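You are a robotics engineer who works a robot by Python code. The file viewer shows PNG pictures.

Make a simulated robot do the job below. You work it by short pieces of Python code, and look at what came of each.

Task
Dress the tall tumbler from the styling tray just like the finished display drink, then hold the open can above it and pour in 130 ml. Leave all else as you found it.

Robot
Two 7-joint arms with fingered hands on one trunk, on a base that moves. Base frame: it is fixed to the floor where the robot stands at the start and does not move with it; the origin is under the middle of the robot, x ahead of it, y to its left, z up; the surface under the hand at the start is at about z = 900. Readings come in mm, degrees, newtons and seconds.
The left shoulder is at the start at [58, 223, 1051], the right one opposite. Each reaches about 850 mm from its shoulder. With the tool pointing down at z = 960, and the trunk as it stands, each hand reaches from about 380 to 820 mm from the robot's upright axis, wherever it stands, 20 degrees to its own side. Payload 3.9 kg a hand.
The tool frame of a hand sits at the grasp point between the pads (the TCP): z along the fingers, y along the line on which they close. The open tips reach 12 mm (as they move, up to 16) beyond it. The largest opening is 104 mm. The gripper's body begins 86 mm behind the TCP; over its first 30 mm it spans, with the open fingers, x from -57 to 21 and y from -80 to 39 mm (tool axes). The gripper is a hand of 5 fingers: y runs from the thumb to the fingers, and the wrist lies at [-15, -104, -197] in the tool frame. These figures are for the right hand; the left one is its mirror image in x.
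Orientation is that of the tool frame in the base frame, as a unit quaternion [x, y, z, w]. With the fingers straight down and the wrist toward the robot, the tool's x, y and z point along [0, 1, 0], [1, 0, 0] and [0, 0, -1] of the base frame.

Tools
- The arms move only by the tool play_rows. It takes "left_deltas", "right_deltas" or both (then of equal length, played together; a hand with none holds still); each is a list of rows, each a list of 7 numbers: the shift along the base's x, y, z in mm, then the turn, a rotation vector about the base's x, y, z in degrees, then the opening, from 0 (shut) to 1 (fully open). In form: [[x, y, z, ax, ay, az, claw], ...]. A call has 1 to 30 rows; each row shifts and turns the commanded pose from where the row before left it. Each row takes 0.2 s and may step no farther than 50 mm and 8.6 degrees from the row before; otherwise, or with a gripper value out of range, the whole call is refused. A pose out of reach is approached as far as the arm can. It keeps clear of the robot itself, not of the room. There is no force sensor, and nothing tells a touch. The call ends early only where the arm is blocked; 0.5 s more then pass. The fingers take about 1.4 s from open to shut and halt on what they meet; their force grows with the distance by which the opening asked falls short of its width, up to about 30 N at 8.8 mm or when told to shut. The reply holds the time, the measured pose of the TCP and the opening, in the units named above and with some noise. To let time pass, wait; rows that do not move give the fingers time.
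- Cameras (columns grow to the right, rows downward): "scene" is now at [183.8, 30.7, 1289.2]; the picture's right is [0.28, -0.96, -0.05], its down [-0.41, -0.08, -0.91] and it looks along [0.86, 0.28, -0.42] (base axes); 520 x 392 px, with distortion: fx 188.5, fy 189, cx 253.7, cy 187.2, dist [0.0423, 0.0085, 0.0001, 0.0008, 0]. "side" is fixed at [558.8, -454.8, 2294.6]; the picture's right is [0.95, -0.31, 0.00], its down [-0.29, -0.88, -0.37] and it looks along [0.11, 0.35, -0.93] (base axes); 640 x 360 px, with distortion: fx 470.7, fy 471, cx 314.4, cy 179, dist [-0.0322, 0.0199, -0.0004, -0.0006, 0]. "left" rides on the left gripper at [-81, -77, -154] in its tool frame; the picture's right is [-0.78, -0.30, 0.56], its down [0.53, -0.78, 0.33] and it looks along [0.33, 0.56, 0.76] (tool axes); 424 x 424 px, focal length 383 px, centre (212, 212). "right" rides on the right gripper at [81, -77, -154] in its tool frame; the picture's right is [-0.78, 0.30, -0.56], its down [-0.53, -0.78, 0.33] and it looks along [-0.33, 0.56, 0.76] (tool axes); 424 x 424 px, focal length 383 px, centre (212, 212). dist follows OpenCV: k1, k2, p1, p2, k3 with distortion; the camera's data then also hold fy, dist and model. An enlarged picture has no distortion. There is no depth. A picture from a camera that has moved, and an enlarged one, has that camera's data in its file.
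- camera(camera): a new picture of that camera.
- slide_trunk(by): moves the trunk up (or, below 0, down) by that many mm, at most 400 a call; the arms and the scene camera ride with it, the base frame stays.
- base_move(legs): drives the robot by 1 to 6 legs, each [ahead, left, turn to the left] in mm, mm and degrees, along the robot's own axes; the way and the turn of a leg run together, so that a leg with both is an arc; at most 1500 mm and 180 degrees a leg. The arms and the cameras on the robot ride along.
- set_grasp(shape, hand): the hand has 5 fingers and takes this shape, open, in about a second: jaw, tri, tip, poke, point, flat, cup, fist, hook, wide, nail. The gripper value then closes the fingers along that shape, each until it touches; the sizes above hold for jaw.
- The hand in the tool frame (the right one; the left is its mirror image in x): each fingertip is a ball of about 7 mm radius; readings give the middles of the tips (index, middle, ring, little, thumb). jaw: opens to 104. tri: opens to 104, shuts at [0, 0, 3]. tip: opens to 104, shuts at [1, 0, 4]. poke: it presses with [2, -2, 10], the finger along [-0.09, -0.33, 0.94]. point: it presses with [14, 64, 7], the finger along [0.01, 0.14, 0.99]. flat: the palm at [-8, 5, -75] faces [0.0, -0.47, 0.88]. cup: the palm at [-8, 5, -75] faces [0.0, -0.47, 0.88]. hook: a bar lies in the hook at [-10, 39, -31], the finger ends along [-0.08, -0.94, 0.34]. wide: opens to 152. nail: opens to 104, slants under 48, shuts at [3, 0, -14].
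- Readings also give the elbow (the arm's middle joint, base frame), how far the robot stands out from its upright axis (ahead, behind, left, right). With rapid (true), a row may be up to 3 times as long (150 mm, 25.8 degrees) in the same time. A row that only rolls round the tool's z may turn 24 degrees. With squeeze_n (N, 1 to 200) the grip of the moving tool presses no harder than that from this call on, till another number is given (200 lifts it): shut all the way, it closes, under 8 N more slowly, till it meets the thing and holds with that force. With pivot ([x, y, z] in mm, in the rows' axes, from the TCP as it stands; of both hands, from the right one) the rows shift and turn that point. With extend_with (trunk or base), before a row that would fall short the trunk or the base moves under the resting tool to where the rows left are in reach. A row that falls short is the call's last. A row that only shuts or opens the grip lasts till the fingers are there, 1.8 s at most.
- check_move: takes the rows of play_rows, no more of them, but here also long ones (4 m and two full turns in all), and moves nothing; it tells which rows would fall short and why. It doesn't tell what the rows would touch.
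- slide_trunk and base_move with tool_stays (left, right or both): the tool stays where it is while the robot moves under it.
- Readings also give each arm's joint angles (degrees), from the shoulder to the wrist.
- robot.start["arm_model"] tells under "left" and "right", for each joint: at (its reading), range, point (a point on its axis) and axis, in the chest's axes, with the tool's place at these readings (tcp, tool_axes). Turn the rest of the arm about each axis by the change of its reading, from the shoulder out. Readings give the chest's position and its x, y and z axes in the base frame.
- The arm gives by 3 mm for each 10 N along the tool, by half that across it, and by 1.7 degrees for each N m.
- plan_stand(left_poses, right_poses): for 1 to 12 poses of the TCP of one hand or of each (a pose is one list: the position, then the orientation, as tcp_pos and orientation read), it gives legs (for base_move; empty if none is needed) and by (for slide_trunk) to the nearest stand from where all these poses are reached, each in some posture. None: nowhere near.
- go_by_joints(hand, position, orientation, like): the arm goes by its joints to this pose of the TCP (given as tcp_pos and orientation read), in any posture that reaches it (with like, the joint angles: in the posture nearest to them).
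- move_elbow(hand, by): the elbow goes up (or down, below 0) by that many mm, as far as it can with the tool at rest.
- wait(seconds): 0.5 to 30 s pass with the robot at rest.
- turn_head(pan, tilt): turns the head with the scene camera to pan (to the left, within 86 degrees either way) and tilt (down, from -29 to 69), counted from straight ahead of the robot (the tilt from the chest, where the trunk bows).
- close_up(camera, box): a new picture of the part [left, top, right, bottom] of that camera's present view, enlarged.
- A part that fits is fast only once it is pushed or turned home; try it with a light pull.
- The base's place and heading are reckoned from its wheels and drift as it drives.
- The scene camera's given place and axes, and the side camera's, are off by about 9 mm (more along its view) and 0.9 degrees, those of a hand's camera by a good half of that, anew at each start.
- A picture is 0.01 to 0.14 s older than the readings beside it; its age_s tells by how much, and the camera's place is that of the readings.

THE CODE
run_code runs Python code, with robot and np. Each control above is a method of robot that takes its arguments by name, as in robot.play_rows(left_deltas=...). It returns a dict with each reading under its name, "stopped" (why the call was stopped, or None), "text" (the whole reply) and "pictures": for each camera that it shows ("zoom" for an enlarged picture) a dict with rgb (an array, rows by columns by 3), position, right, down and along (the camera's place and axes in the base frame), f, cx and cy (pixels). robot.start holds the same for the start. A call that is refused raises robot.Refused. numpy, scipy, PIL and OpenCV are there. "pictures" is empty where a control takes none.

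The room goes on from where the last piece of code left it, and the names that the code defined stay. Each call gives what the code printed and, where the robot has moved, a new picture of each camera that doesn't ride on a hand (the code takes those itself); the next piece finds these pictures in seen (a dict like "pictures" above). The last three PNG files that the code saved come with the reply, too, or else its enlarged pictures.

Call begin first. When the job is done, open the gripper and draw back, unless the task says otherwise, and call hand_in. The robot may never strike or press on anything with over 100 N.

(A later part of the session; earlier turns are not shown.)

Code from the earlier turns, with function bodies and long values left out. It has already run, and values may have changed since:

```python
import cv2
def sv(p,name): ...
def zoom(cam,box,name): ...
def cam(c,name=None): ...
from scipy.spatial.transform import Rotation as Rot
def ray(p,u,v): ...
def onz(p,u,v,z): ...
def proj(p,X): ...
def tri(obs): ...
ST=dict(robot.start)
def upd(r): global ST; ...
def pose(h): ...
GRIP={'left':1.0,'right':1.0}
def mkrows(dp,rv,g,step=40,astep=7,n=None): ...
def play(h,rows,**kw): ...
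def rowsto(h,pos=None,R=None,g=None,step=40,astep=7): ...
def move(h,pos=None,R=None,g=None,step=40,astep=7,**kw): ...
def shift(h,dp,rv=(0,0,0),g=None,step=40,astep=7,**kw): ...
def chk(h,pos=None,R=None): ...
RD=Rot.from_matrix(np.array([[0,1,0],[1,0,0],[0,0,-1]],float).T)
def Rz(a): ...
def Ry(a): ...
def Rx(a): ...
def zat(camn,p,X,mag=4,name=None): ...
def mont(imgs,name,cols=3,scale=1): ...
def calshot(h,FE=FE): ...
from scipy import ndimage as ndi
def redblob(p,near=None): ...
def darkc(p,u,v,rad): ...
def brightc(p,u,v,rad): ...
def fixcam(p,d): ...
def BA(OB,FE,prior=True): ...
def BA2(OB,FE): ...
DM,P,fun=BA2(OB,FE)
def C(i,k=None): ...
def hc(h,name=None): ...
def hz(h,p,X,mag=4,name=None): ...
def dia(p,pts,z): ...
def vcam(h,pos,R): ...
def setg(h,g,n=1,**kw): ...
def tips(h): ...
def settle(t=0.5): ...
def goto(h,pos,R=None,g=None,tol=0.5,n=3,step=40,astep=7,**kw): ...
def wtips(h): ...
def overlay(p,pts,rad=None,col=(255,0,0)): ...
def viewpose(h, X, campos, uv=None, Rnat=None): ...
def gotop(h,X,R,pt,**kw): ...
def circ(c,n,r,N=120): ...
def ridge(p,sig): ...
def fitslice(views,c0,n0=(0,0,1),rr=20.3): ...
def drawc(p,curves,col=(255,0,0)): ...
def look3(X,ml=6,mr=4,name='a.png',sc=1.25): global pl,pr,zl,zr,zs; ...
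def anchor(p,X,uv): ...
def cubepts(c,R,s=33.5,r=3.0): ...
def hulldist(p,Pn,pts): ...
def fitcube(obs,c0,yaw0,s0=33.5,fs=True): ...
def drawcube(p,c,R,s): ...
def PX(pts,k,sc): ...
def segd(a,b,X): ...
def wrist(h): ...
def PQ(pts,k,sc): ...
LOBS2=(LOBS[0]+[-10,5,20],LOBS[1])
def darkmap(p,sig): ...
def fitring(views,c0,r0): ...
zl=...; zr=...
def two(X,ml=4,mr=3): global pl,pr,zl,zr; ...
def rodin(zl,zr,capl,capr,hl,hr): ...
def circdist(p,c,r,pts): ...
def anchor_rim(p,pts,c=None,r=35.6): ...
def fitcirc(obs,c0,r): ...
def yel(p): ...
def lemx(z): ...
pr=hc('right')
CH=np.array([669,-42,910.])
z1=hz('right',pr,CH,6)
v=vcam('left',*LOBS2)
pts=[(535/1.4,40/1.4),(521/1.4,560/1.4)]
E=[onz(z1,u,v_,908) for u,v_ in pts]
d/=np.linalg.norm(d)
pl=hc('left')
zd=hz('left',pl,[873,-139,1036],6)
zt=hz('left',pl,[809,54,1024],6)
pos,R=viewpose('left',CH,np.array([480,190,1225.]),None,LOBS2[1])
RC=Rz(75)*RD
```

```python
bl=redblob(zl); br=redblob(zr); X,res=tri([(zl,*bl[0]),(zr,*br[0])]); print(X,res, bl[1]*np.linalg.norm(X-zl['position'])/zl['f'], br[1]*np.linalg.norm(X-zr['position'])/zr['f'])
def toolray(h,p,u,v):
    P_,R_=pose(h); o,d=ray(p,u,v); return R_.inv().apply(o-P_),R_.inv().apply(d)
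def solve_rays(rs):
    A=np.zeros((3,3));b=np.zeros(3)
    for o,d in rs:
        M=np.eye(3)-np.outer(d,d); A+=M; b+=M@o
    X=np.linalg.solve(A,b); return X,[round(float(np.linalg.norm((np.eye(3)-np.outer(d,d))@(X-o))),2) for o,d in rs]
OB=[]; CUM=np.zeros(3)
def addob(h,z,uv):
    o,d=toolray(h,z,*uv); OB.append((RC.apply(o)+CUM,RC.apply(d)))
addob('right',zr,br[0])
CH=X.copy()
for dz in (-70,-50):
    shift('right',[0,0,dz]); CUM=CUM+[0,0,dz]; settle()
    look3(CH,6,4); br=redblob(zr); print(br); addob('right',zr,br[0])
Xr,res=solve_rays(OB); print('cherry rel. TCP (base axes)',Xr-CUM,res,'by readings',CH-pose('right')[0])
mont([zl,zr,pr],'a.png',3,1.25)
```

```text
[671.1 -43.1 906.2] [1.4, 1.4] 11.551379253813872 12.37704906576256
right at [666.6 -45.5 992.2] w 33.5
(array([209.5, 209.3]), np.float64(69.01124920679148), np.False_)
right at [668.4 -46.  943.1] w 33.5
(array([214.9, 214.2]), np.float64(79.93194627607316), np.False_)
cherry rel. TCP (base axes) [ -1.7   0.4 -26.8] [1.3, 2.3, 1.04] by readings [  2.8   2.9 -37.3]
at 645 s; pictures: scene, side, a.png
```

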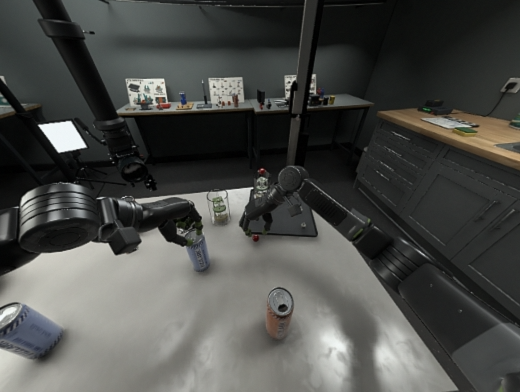

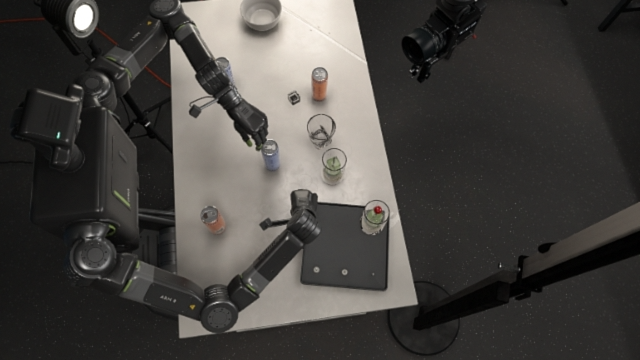

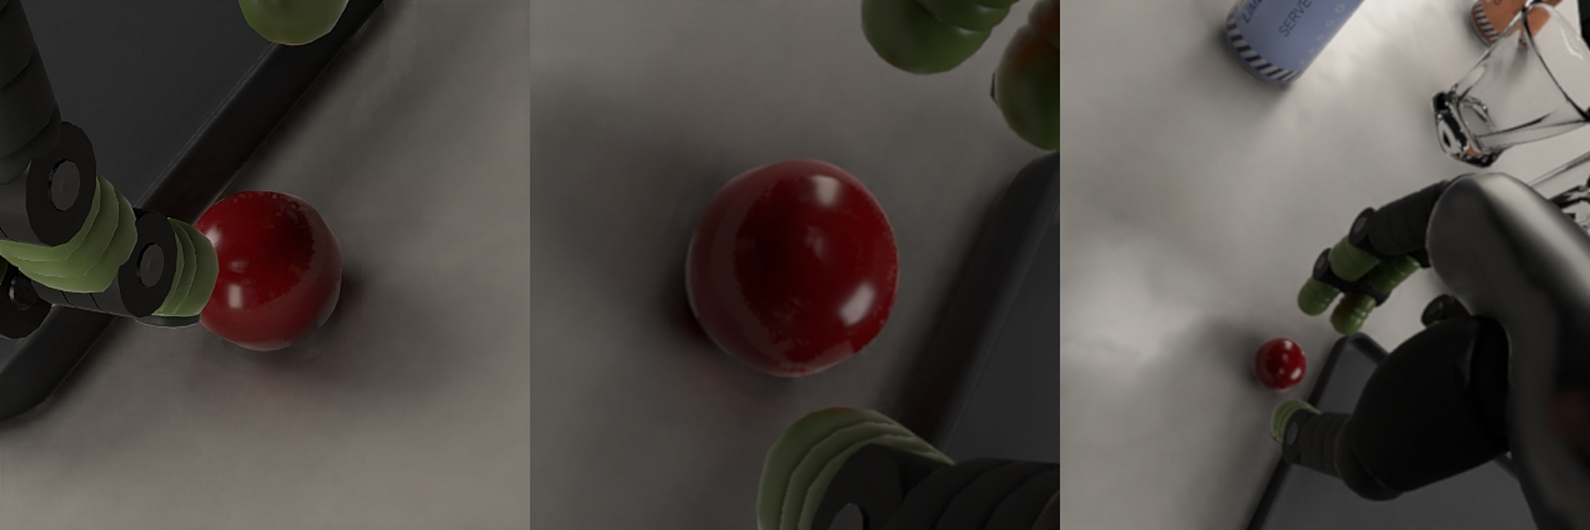

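```python
def redfit(p,show=None):
    im=ndi.gaussian_filter(np.asarray(p['rgb']).astype(float),(1,1,0)); m=(im[...,0]-im[...,1])/(im[...,0]+im[...,1]+4)
    c,r,_=redblob(p)
    for it in range(2):
        pts=[]
        for t in np.linspace(0,2*np.pi,90,endpoint=False):
            rr=np.arange(0.75*r,1.35*r,0.5); d=np.array([np.cos(t),np.sin(t)])
            q=c+np.outer(rr,d); vals=ndi.map_coordinates(m,[q[:,1],q[:,0]],order=1,mode='nearest')
            k=np.nonzero(vals>0.17)[0]
            if len(k): pts.append(q[k[-1]])
        pts=np.array(pts,np.float32); e=cv2.fitEllipse(pts); c=np.array(e[0]); r=(e[1][0]+e[1][1])/4
    img=np.ascontiguousarray(np.asarray(p['rgb']).astype(np.uint8)).copy()
    for q in pts: cv2.circle(img,(int(q[0]),int(q[1])),1,(0,255,255),-1)
    return c,e[1],img,pts
OB=[]; CUM=np.zeros(3); ims=[]
c,ax,img,_=redfit(zr); print(c,ax); addob('right',zr,c); ims.append(img)
for dp in ([0,0,110],[-60,-40,-50],[60,40,-60]):
    shift('right',dp); CUM=CUM+dp; settle()
    pr=hc('right'); zr=hz('right',pr,CH,4); c,ax,img,_=redfit(zr); print(c,ax); addob('right',zr,c); ims.append(img)
Xr,res=solve_rays(OB); print('cherry rel. TCP (base axes)',Xr-CUM,res,'by readings',CH-pose('right')[0])
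mont(ims,'a.png',4,1)
```

```text
[208.4 215.1] (165.6516571044922, 179.52569580078125)
right at [ 667.3  -46.5 1054.1] w 33.5
[206.1 217.7] (118.32170867919922, 129.08335876464844)
right at [ 607.4  -85.8 1001.9] w 33.5
[211.8 208.9] (111.20704650878906, 118.08448028564453)
right at [666.6 -45.  942.2] w 33.5
[191.5 220.5] (167.39845275878906, 181.5482635498047)
cherry rel. TCP (base axes) [ -1.5  -0.3 -29.6] [0.49, 0.45, 0.71, 1.24] by readings [  4.8   2.3 -36.2]
at 650 s; pictures: scene, side, a.png
```

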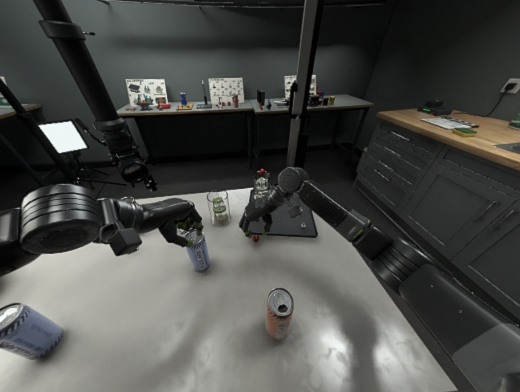

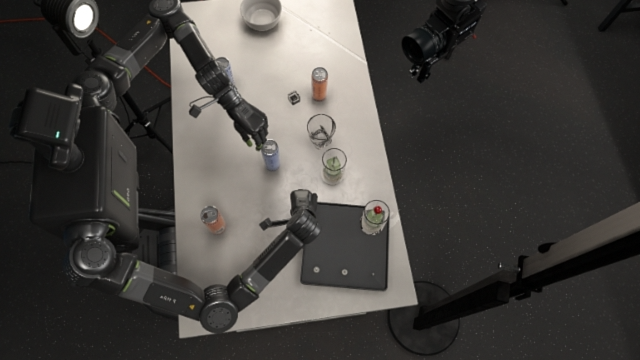

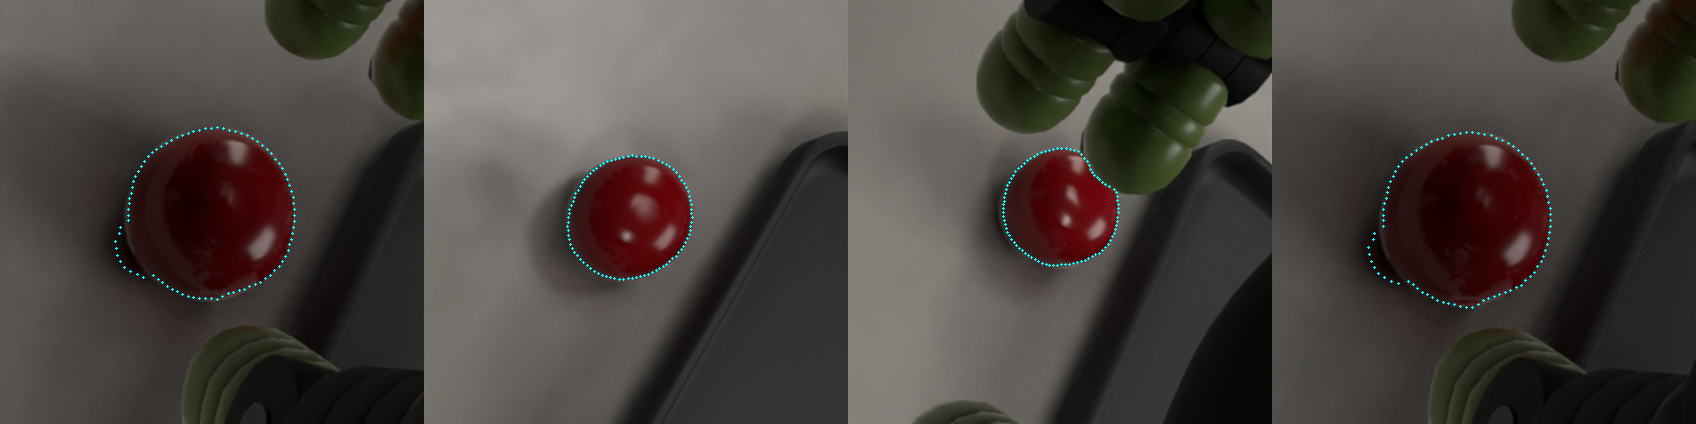

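```python
rel=Xr-CUM; rel=np.array([-1.2,-0.1,-30.5])
want=RC.apply([0.3,1.2,2.5]); dp=rel-want; print(dp)
shift('right',[dp[0],dp[1],-12]); settle(); shift('right',[0,0,-12]); settle()
look3(CH+[0,0,6],5,4)
W=wtips('right'); print(W[[0,1,4]])
mont([zl,zr,overlay(zl,W[[0,1,4]],7),overlay(zr,W[[0,1,4]],7)],'a.png',2,1.4)
```

```text
[ -1.2  -1.3 -28. ]
right at [666.3 -48.7 930.7] w 33.5
right at [664.9 -46.9 917.1] w 33.5
[[662.4 -21.6 913.3]
 [679.8 -25.6 913.3]
 [658.  -71.1 913.6]]
at 652 s; pictures: scene, side, a.png
```

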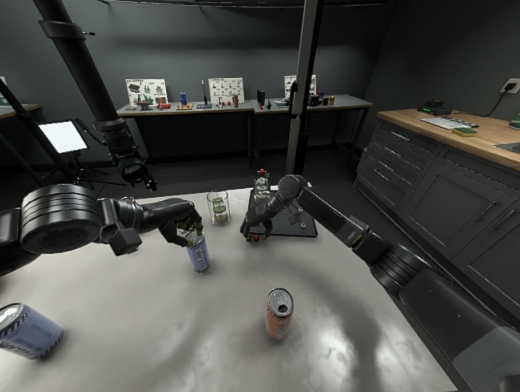

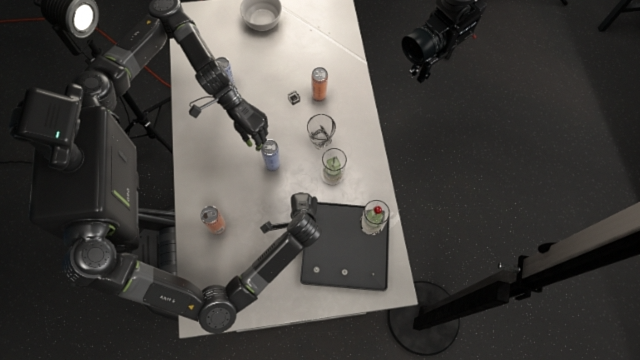

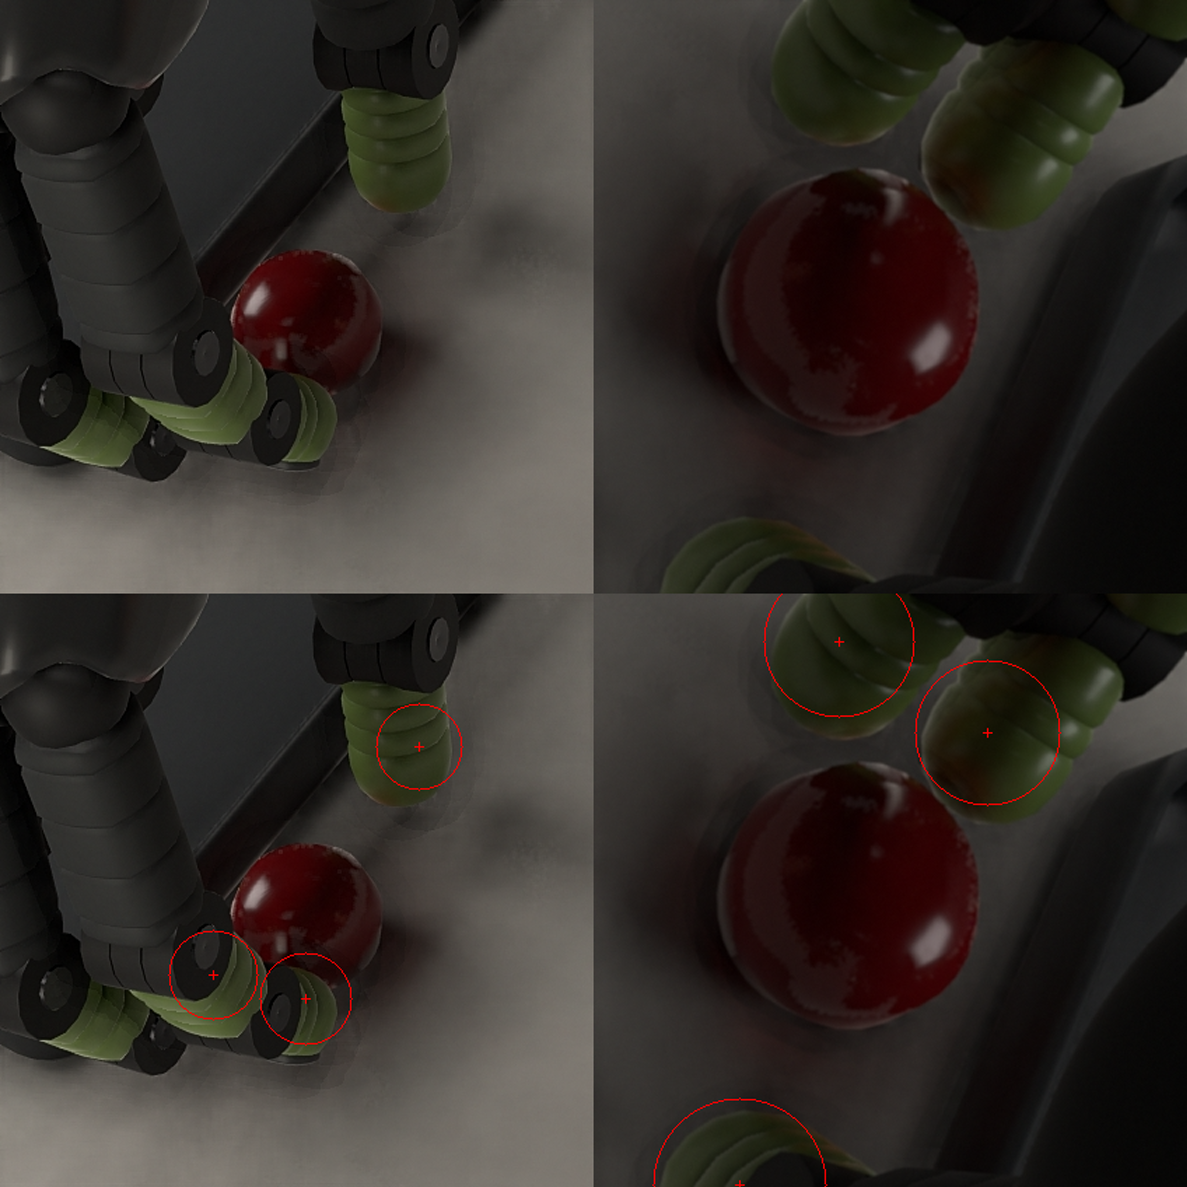

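```python
al=anchor(zl,W[4],(399/1.4,163/1.4)); ar=dict(zr); ar['cx']+=5/1.4; ar['cy']+=16/1.4
X,res=tri([(al,307/1.4,324/1.4),(ar,(848-593.6)/1.4,301/1.4)]); P_,R_=pose('right'); print(X,res,R_.inv().apply(X-P_))
print(131/1.4*np.dot(X-zr['position'],zr['along'])/zr['f'], 75/1.4*np.dot(X-zl['position'],zl['along'])/zl['f'])
```

```text
[667.3 -42.3 909.2] [0.4, 0.4] [-0.8  5.4  8. ]
11.852814462233678 11.93605800043381
at 652 s; pictures: none, as the robot has not moved
```

```python
shift('right',RC.apply([-0.8,3.4,4.8])); setg('right',0.25,3,squeeze_n=5); settle()
look3(CH+[0,0,6],5,4)
W=wtips('right'); print(tips('right')[[0,1,4]],ST['right_grip_width'])
br_=lambda z:np.clip(np.asarray(z['rgb'] if isinstance(z,dict) else z).astype(float)*1.7,0,255)
mont([br_(zl),br_(zr),br_(overlay(zl,W[[0,1,4]],7)),br_(overlay(zr,W[[0,1,4]],7))],'a.png',2,1.4)
```

```text
right at [669.4 -44.9 912.5] w 33.1
[[  9.1  19.7   3.7]
 [ -8.8  19.7   3.7]
 [ -0.4 -21.1   2.6]] 25.2
at 654 s; pictures: scene, side, a.png
```

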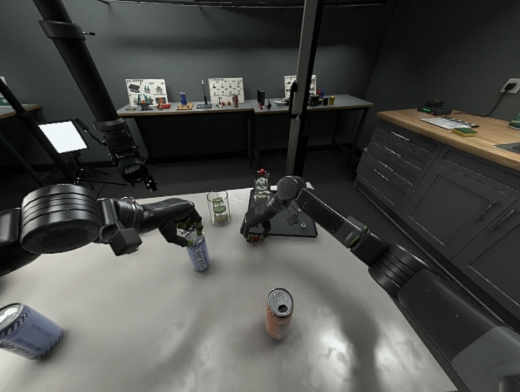

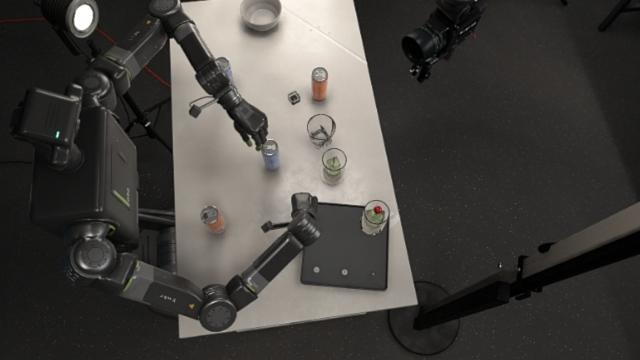

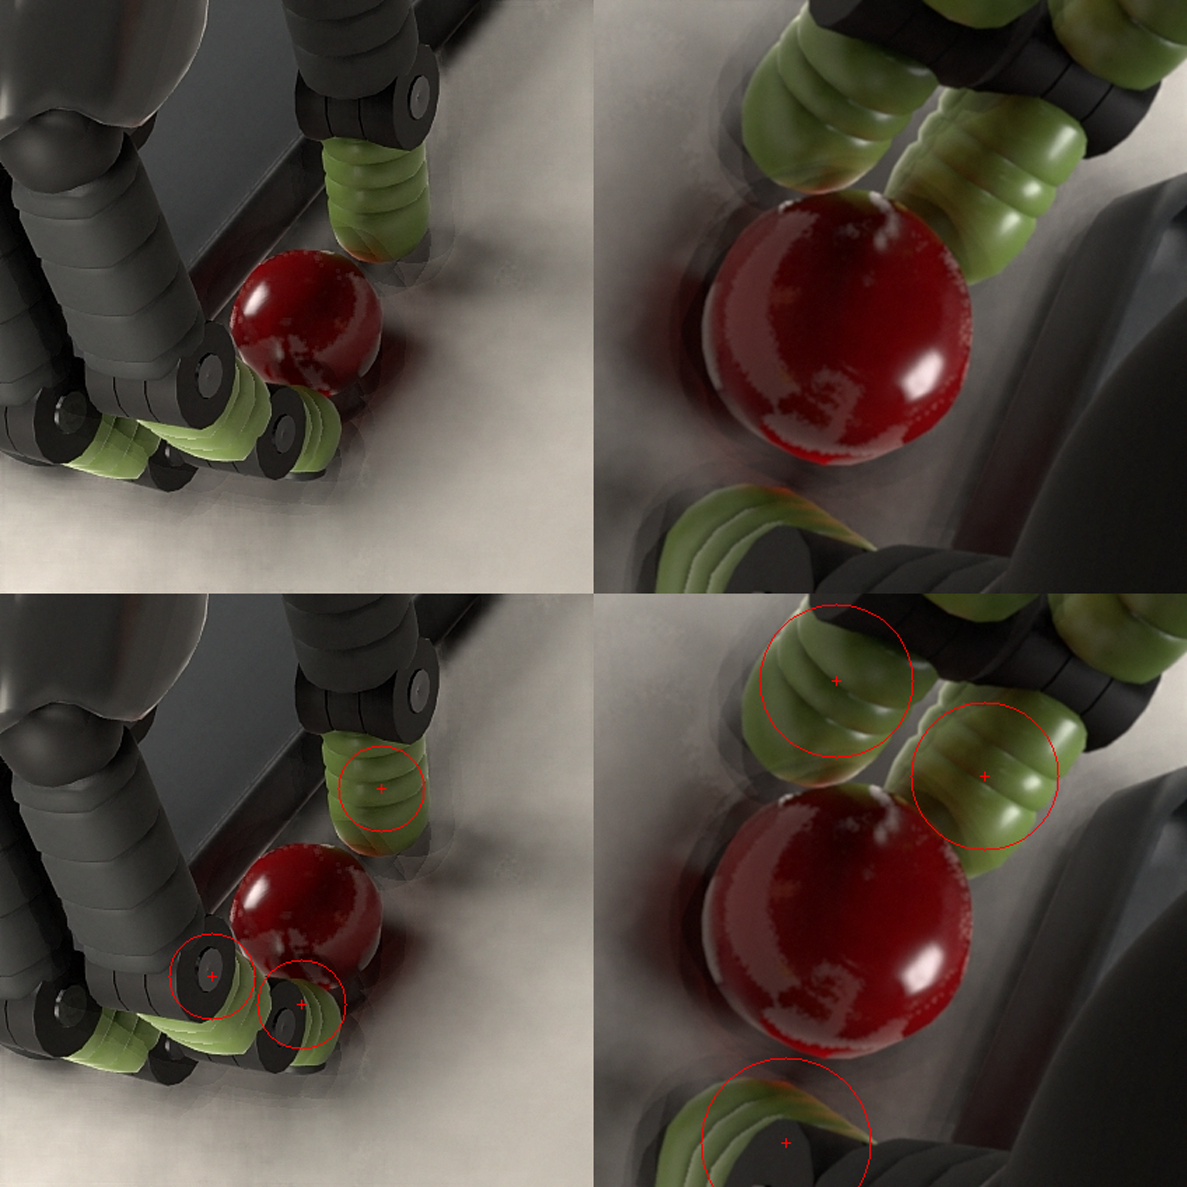

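```python
setg('right',0.0,1,squeeze_n=5); settle(0.8); print(tips('right')[[0,1,4]],ST['right_grip_width'])
a1=two(CH+[0,0,6],5,4)
shift('right',[0,0,24],step=6); settle(0.8); print(tips('right')[[0,1,4]],ST['right_grip_width'])
a2=two(CH+[0,0,30],5,4)
mont([br_(i) for i in a1+a2],'a.png',2,1.4)
```

```text
[[  9.3  15.2   5. ]
 [ -7.2  14.2   4.4]
 [ -0.4 -17.6   3.7]] 15.6
right at [667.3 -44.4 936.5] w 15.6
[[  9.3  15.2   5. ]
 [ -7.2  14.2   4.4]
 [ -0.4 -17.6   3.7]] 15.6
at 658 s; pictures: scene, side, a.png
```

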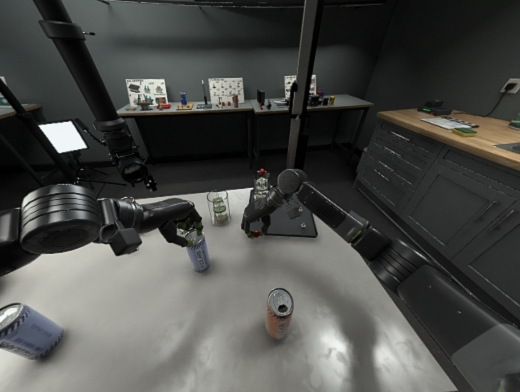

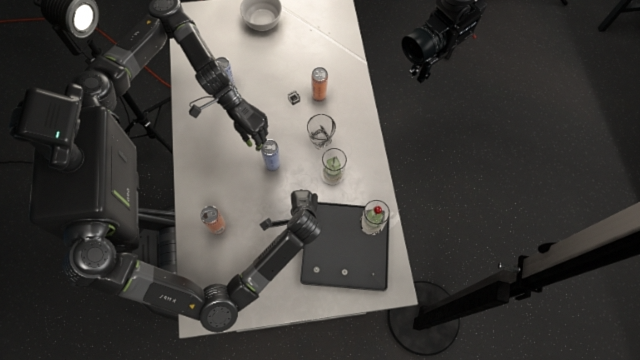

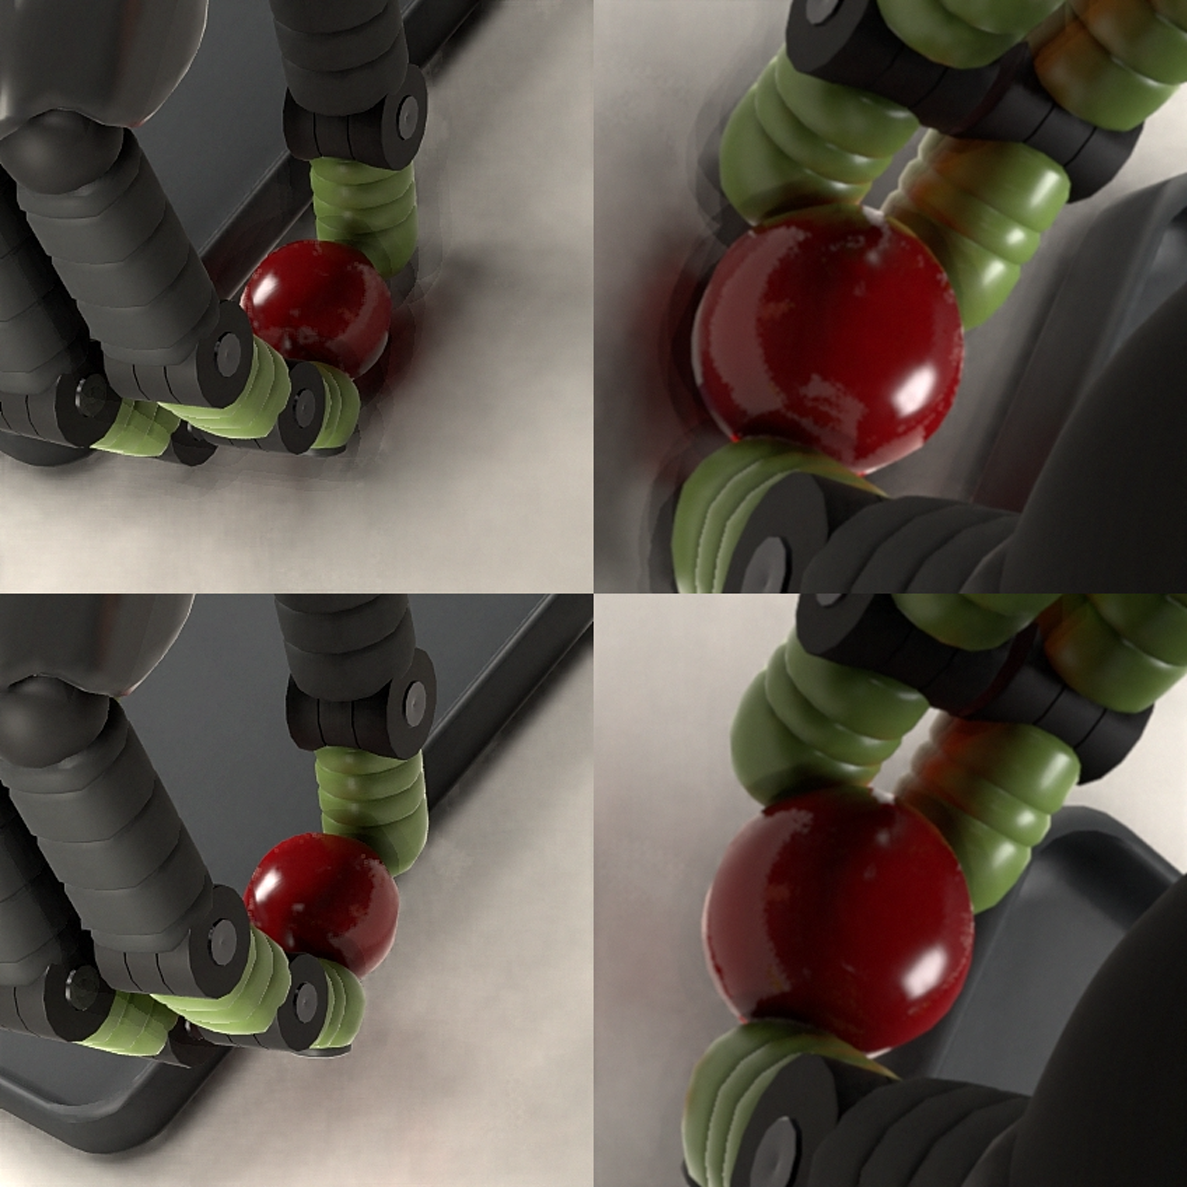

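```python
settle(3); print(tips('right')[[0,1,4]],ST['right_grip_width'])
for az in (75,85,95):
  for tl in (70,85):
    Rr=Rz(az)*Ry(-tl)*RD; Pr=np.array([620,-30,1210.]); zax=Rr.apply([0,0,1]); cp=Pr+310*zax
    Rn=Rz(-75)*Ry(-50)*RD
    pos,R=viewpose('left',Pr,cp,(300,190),Rn)
    print(az,tl,'z',zax,'wr',Pr+Rr.apply([-15,-104,-197]),chk('right',Pr,Rr)[:50].replace('\n',' '),'| cam',cp,'tcp',pos,'wl',pos+R.apply([15,-104,-197]),chk('left',pos,R)[:80].replace('\n',' '))
```

```text
[[  9.3  15.2   5. ]
 [ -9.1  13.8   3.5]
 [ -0.4 -17.6   3.7]] 16.5
75 70 z [ 0.2  0.9 -0.3] wr [ 577.4 -247.1 1179.6] every row is in reach right fingertips at the last | cam [ 695.4  251.4 1104. ] tcp [ 710.2   69.  1156.1] wl [ 803.2  263.6 1098.4] every row is in reach left fingertips at the last pose, as now bent (base frame)
75 85 z [ 0.3  1.  -0.1] wr [ 581.3 -232.2 1123.6] every row is in reach right fingertips at the last | cam [ 699.9  268.3 1183. ] tcp [ 711.5   78.4 1183.4] wl [ 807.8  279.7 1178.9] every row is in reach left fingertips at the last pose, as now bent (base frame)
85 70 z [ 0.1  0.9 -0.3] wr [ 615.7 -251.2 1179.6] every row is in reach right fingertips at the last | cam [ 645.4  260.2 1104. ] tcp [ 691.4   82.7 1155. ] wl [ 749.5  290.2 1096.6] every row is in reach left fingertips at the last pose, as now bent (base frame)
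85 85 z [ 0.1  1.  -0.1] wr [ 617.  -235.8 1123.6] every row is in reach right fingertips at the last | cam [ 646.9  277.6 1183. ] tcp [ 691.4   92.6 1183.7] wl [ 751.2  307.7 1179.5] every row is in reach left fingertips at the last pose, as now bent (base frame)
95 70 z [-0.1  0.9 -0.3] wr [ 654.2 -248.5 1179.6] every row is in reach right fingertips at the last | cam [ 594.6  260.2 1104. ] tcp [ 670.5   93.  1153.9] wl [ 692.1  307.2 1094.8] every row is in reach left fingertips at the last pose, as now bent (base frame)
95 85 z [-0.1  1.  -0.1] wr [ 652.8 -233.2 1123.6] every row is in reach right fingertips at the last | cam [ 593.1  277.6 1183. ] tcp [ 669.1  103.2 1184. ] wl [ 690.6  325.4 1180. ] every row is in reach left fingertips at the last pose, as now bent (base frame)
at 661 s; pictures: scene, side
```

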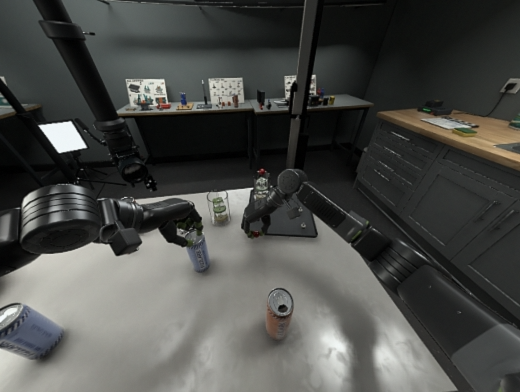

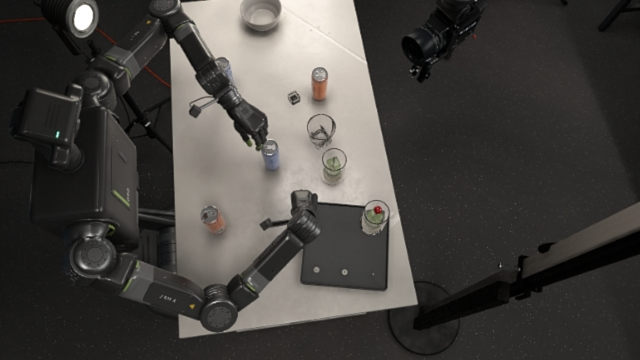

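```python
def held(mag=4):
    p=hc('right'); P_,R_=pose('right'); 
    r=robot.close_up(camera='right',box=[HB[0],HB[1],HB[2],HB[3]]); z=fixcam(r['pictures']['zoom'],DM['right']); return z
p=hc('right'); P_,R_=pose('right'); u,v=proj(p,P_+R_.apply([0,0,3])); HB=[float(u-53),float(v-53),float(u+53),float(v+53)]
ims=[]
for i in range(4):
    z=held(); ims.append(br_(z)); print(tips('right')[[0,1,4]].ravel(),ST['right_grip_width'],redfit(z)[0]); settle(2)
mont(ims,'a.png',4,1)
```

```text
[  9.3  15.2   5.   -9.1  13.8   3.5  -0.4 -17.6   3.7] 16.5 [225.8 220.2]
[  9.3  15.2   5.   -9.1  13.8   3.5  -0.4 -17.6   3.7] 16.5 [225.8 220.2]
[  9.3  15.2   5.   -9.1  13.8   3.5  -0.4 -17.6   3.7] 16.4 [225.8 220.2]
[  9.3  15.2   5.   -9.1  13.8   3.5  -0.1 -16.1   3. ] 15.3 [242.6 205.4]
at 669 s; pictures: scene, side, a.png
```

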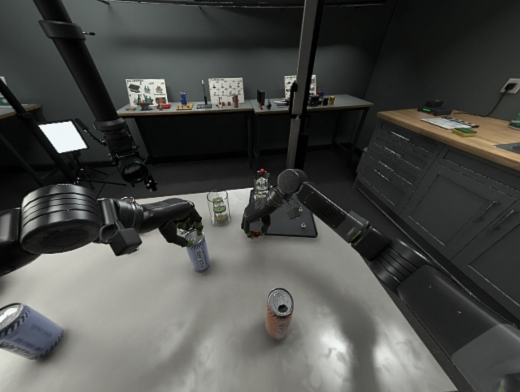

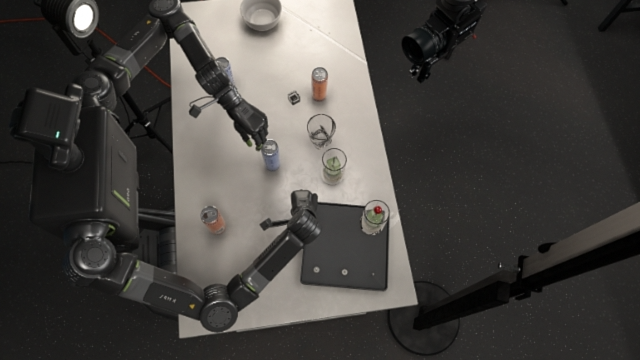

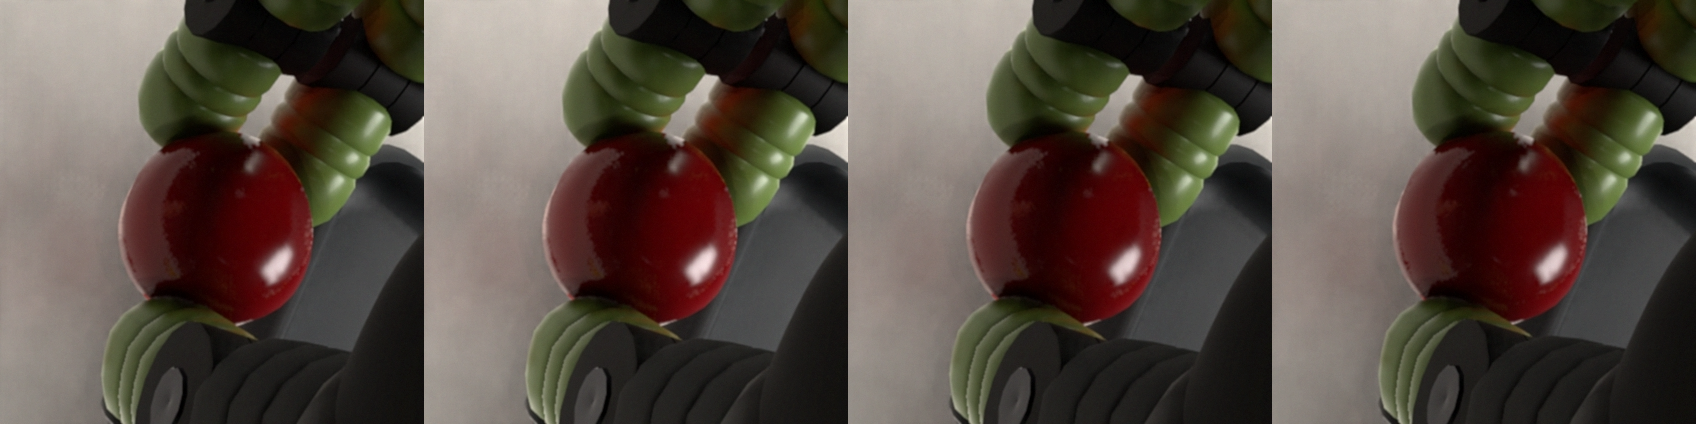

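```python
az,tl=85,85
Rr=Rz(az)*Ry(-tl)*RD; Pr=np.array([620,-30,1210.]); zax=Rr.apply([0,0,1]); cp=Pr+310*zax
pos,R=viewpose('left',Pr,cp,(300,190),Rz(-75)*Ry(-50)*RD)
print(chk('left',pos,R))
shift('left',[0,0,60]); move('left',pos,R); print(ST['left_elbow'],ST['left_joint angles'])
shift('right',[-10,0,140],step=25); move('right',Pr,Rr,step=25,astep=6); settle(); print(ST['right_elbow'],ST['right_joint angles'],ST['right_grip_width'])
pl=hc('left'); zl=hz('left',pl,Pr,6); z=held()
mont([pl,br_(zl),br_(z)],'a.png',3,1.25)
```

```text
every row is in reach
left fingertips at the last pose, as now bent (base frame): [[690.0, 82.0, 1197.0], [710.0, 133.0, 1203.0], [727.0, 138.0, 1204.0], [740.0, 143.0, 1207.0], [694.0, 96.0, 1170.0]]
left at [ 593.1  135.2 1143.3] w 13.2
left at [ 692.2   93.4 1183.1] err [ 0.8  0.8 -0.6] ang 0.43 w 13.2
[499.8, 441.4, 1077.9] [57.0, 29.9, -35.2, 74.3, 142.5, -68.2, -71.4]
right at [ 659.4  -44.9 1077.6] w 16.5
right at [ 620.2  -31.7 1207.3] err [ 0.2 -1.7 -2.7] ang 0.07 w 16.7
[350.1, -199.5, 984.1] [37.8, 11.0, -3.2, 84.6, 131.7, -75.6, -62.1] 16.7
at 679 s; pictures: scene, side, a.png
```

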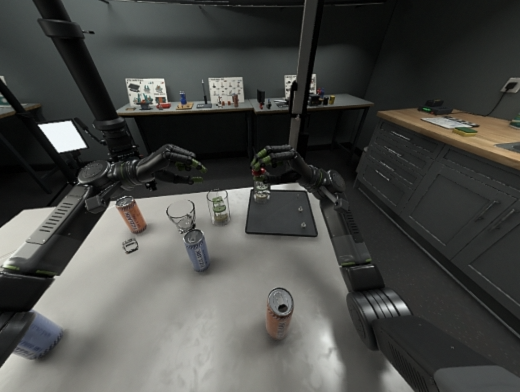

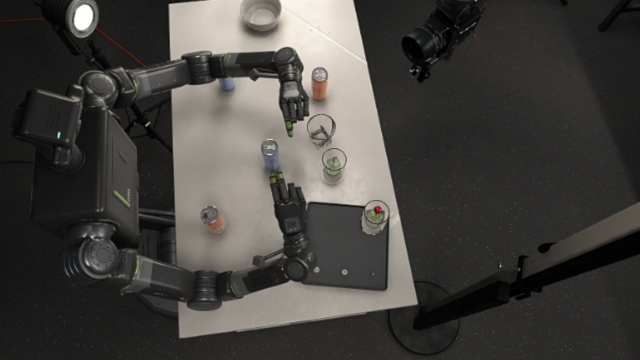

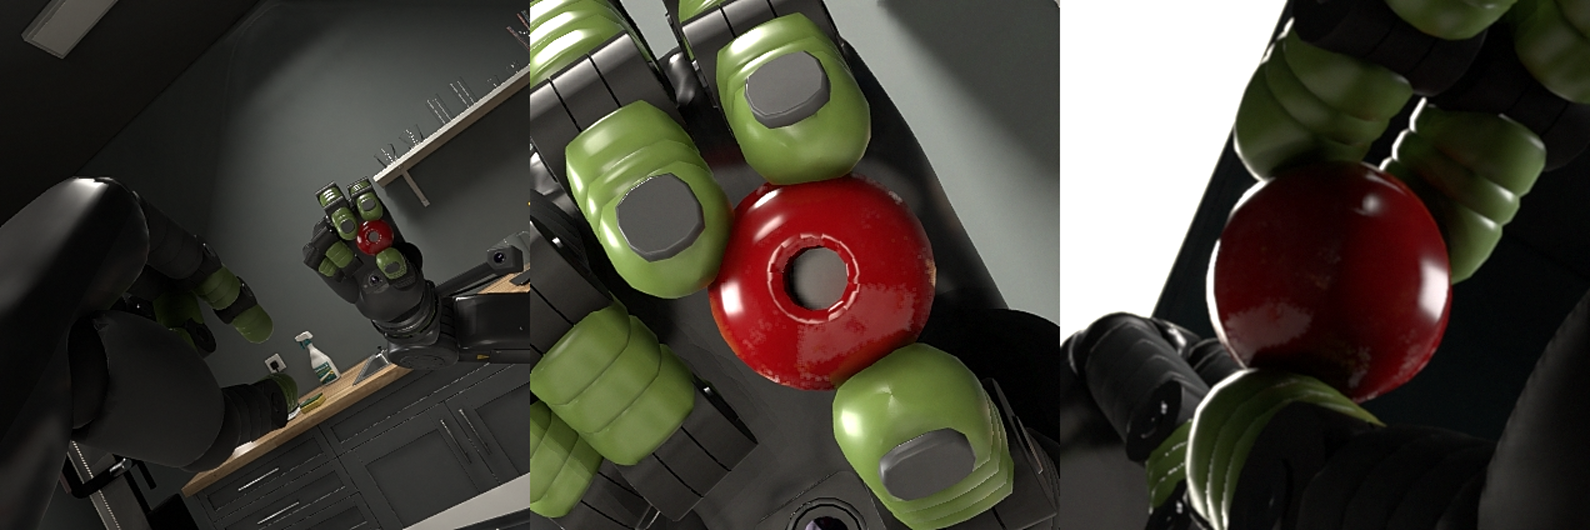

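```python
u,v=PQ([(822,282)],1,1.25)[0]; o,d=ray(zl,u,v); Xc=o+d*np.linalg.norm(Pr-o)
zz=hz('left',pl,Xc,10); mont([br_(zz)],'a.png',1,2.5)
P_,R_=pose('right'); print(R_.inv().apply(d), R_.inv().apply(zz['right']),R_.inv().apply(zz['down']))
print(ST['left_elbow'],segd(ST['left_elbow'],wrist('left'),[553,455,1034]))
c,ax,img,_=redfit(z); print(c,ax)
```

```text
[-0.  0. -1.] [ 0.8 -0.6 -0.2] [-0.6 -0.8  0.1]
[499.8, 441.4, 1077.9] 66.07911948372666
[225.2 220.2] (187.73619079589844, 200.5718994140625)
at 679 s; pictures: a.png
```

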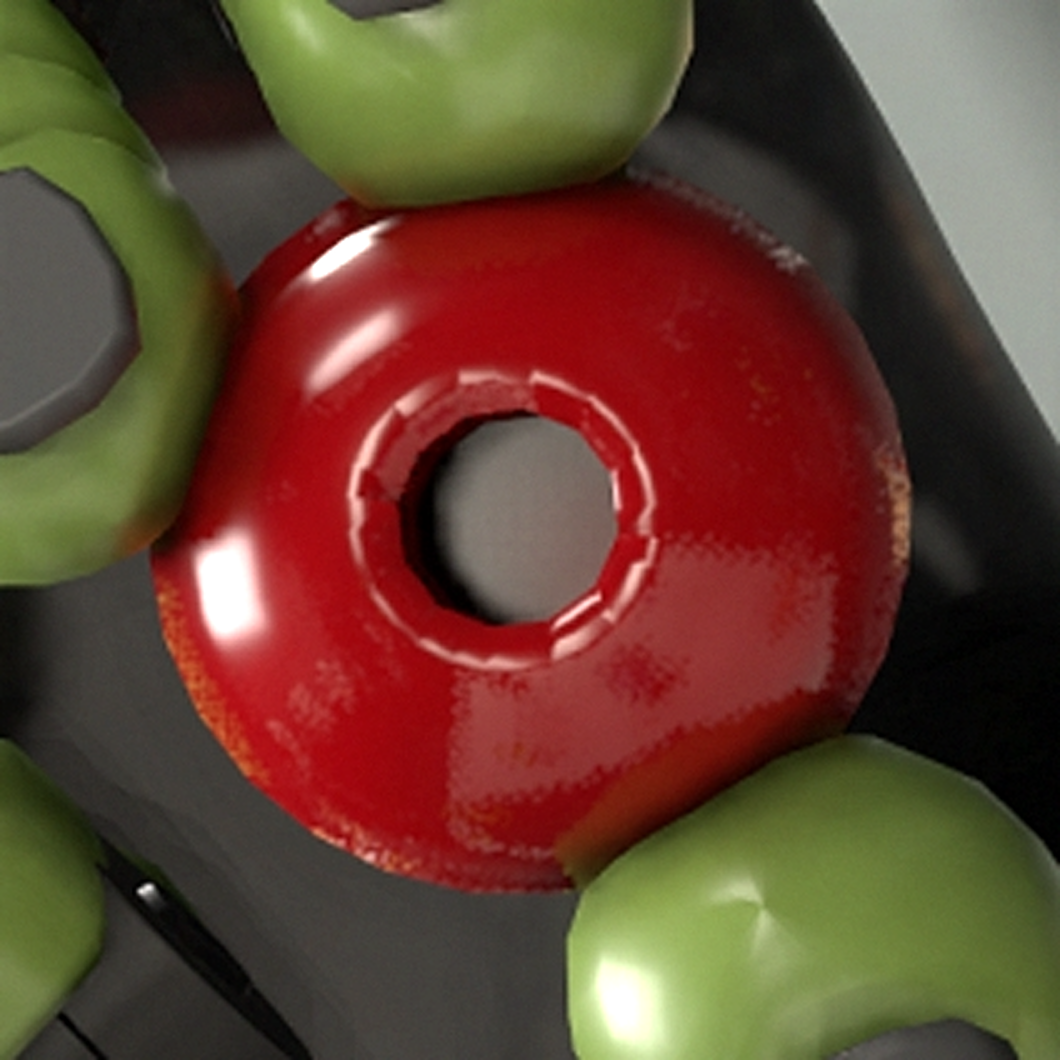

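```python
np.set_printoptions(precision=3,suppress=True)
_,d0=toolray('left',zz,531/2.5,528/2.5) if False else (None,None)
o,dc=ray(zz,531/2.5,528/2.5); o,ds=ray(zz,503/2.5,519/2.5)
D=np.linalg.norm(P_+R_.apply([0,0,3])-o); C_=o+dc*D
# socket mouth: 10.3 mm from the centre, on its ray
t=(C_-o)@ds-np.sqrt(10.3**2-np.linalg.norm(np.cross(C_-o,ds))**2); M_=o+ds*t
AXT=R_.inv().apply((M_-C_)/10.3); print('axis in tool',AXT,'centre in tool (left cam)',R_.inv().apply(C_-P_))
o2,d2=toolray('right',z,(1212+1451-2*1060)/2/1.25,(160+401)/2/1.25); 
for zt_ in (2,3,4): print(o2+d2*(zt_-o2[2])/d2[2])
def align(R0,ax):
    a=R0.apply(ax); w=np.cross(a,[0,0,-1.]); return Rot.from_rotvec(w/np.linalg.norm(w)*np.arcsin(np.linalg.norm(w)))*R0
RP=align(Rz(60)*RD,AXT); print(RP.apply(AXT))
print(chk('right',[690,-20,1180],RP)[:40]); 
move('right',[690,-20,1180],RP,step=25,astep=6); print(ST['right_elbow'])
print(chk('right',[809,54,1041],RP)[:40])
for cp in [(770,380,1170),(800,380,1160),(740,370,1170)]:
    pos,R=viewpose('left',[809,54,1030],np.array(cp,float),(310,200),pose('left')[1]); print(cp,pos,'wl',pos+R.apply([15,-104,-197]),chk('left',pos,R)[:80].replace('\n',' '))
np.set_printoptions(precision=1,suppress=True)
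```

```text
axis in tool [-0.037  0.064  0.997] centre in tool (left cam) [1.66  0.106 2.971]
[ 0.982 -0.906  2.   ]
[ 0.474 -0.424  3.   ]
[-0.034  0.058  4.   ]
[-0. -0. -1.]
every row is in reach
right fingertips a
right at [ 690.   -17.8 1182.5] err [0.  2.2 2.5] ang 0.34 w 16.7
[451.7, -239.0, 1214.6]
right hand would fall short: row 5 (row 
(770, 380, 1170) [ 850.82   225.654 1093.505] wl [ 866.036  427.542 1187.631] left hand would fall short: row 6 (row 6: the arm is stretched; short by 26.0 mm
(800, 380, 1160) [ 866.296  217.553 1086.366] wl [ 899.97   419.649 1175.1  ] left hand would fall short: row 5, 6 (row 5: the arm is stretched; short by 32.0
(740, 370, 1170) [ 835.341  224.097 1093.656] wl [ 831.163  425.702 1189.51 ] every row is in reach left fingertips at the last pose, as now bent (base frame)
at 682 s; pictures: scene, side
```

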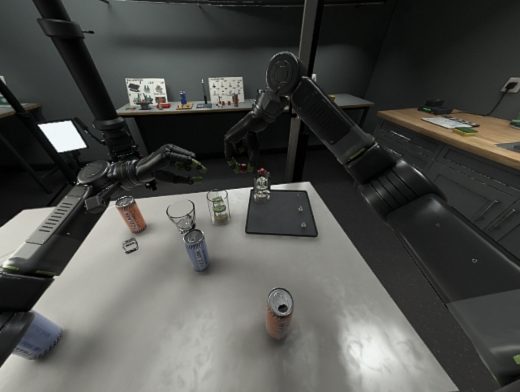

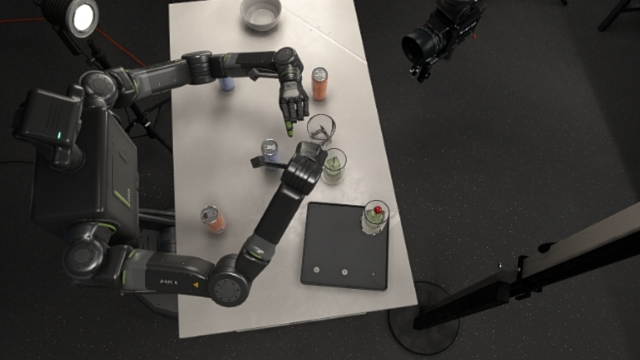

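```python
print(chk('right',[809,54,1041],RP)[:400])
for th in (50,40,30,20):
    Rt=align(Rz(th)*RD,AXT); print(th,'wr',np.array([809,54,1041])+Rt.apply([-15,-104,-197]),chk('right',[809,54,1041],Rt)[:110].replace('\n',' '),'|',chk('right',[809,54,1090],Rt)[:110].replace('\n',' '))
print(ST['chest position'],ST['right_joint angles'],ST['left_elbow'])
```

```text
right hand would fall short: row 5 (row 5: joint 4 at its end (1 is at the shoulder); short by 4.0 mm and 0.0 degrees; the last pose is in reach with the trunk moved by -50.0 mm; with extend_with the robot looks for a place from which the rows are in reach)
right fingertips at the last pose, as now bent (base frame): [[808.0, 72.0, 1035.0], [823.0, 63.0, 1034.0], [832.0, 41.0, 1103.0], [843.0, 34.
50 wr [ 767.6  -30.2 1243.6] every row is in reach right fingertips at the last pose, as now bent (base frame): [[811.0, 72.0, 1035.0], [82 | every row is in reach right fingertips at the last pose, as now bent (base frame): [[812.0, 72.0, 1084.0], [82
40 wr [ 753.6  -21.7 1243.6] every row is in reach right fingertips at the last pose, as now bent (base frame): [[814.0, 72.0, 1035.0], [82 | every row is in reach right fingertips at the last pose, as now bent (base frame): [[815.0, 71.0, 1084.0], [82
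30 wr [ 741.3  -11.  1243.6] every row is in reach right fingertips at the last pose, as now bent (base frame): [[817.0, 70.0, 1035.0], [82 | every row is in reach right fingertips at the last pose, as now bent (base frame): [[817.0, 70.0, 1084.0], [82
20 wr [ 731.1    1.8 1243.6] every row is in reach right fingertips at the last pose, as now bent (base frame): [[820.0, 69.0, 1035.0], [82 | every row is in reach right fingertips at the last pose, as now bent (base frame): [[820.0, 69.0, 1084.0], [82
[152.6, 124.2, 1224.3] [86.3, 17.8, -48.7, 71.9, 84.9, -95.1, -17.3] [499.8, 441.4, 1077.9]
at 682 s; pictures: scene, side
```

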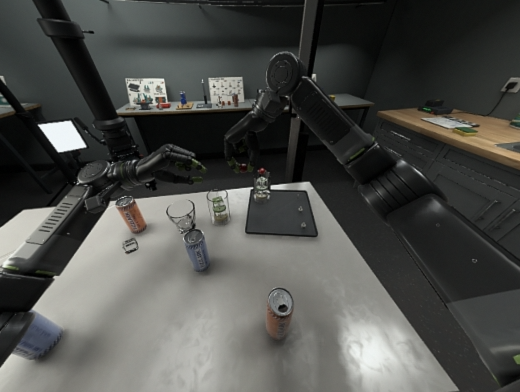

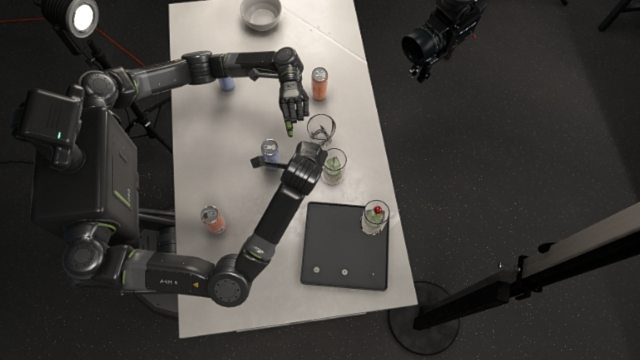

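```python
upd(robot.move_elbow(hand='left',by=70)); print(ST['left_elbow'])
pos,R=viewpose('left',[809,54,1030],np.array([725,365,1165.]),(310,200),pose('left')[1]); print(pos,chk('left',pos,R)[:60])
move('left',pos,R); print(ST['left_elbow'],wrist('left')); LOBS3=(pos,R)
RP=align(Rz(30)*RD,AXT)
move('right',[805,52,1130],RP,step=25,astep=6); move('right',[809,54,1080],RP,step=20); settle()
look3([809,54,1050],4,3)
```

```text
[507.3, 480.3, 1126.2]
[ 827.7  222.9 1090.9] every row is in reach
left fingertips at the last pose, as n
left at [ 824.8  221.1 1089.7] err [-2.9 -1.8 -1.2] ang 0.42 w 13.2
[516.4, 477.2, 1148.9] [ 812.1  423.4 1183.4]
right at [ 803.7   51.8 1130.3] err [-1.3 -0.2  0.3] ang 0.27 w 15.9
right at [ 810.1   55.1 1080.1] err [1.1 1.1 0.1] ang 0.56 w 15.9
at 689 s; pictures: scene, side, a.png
```

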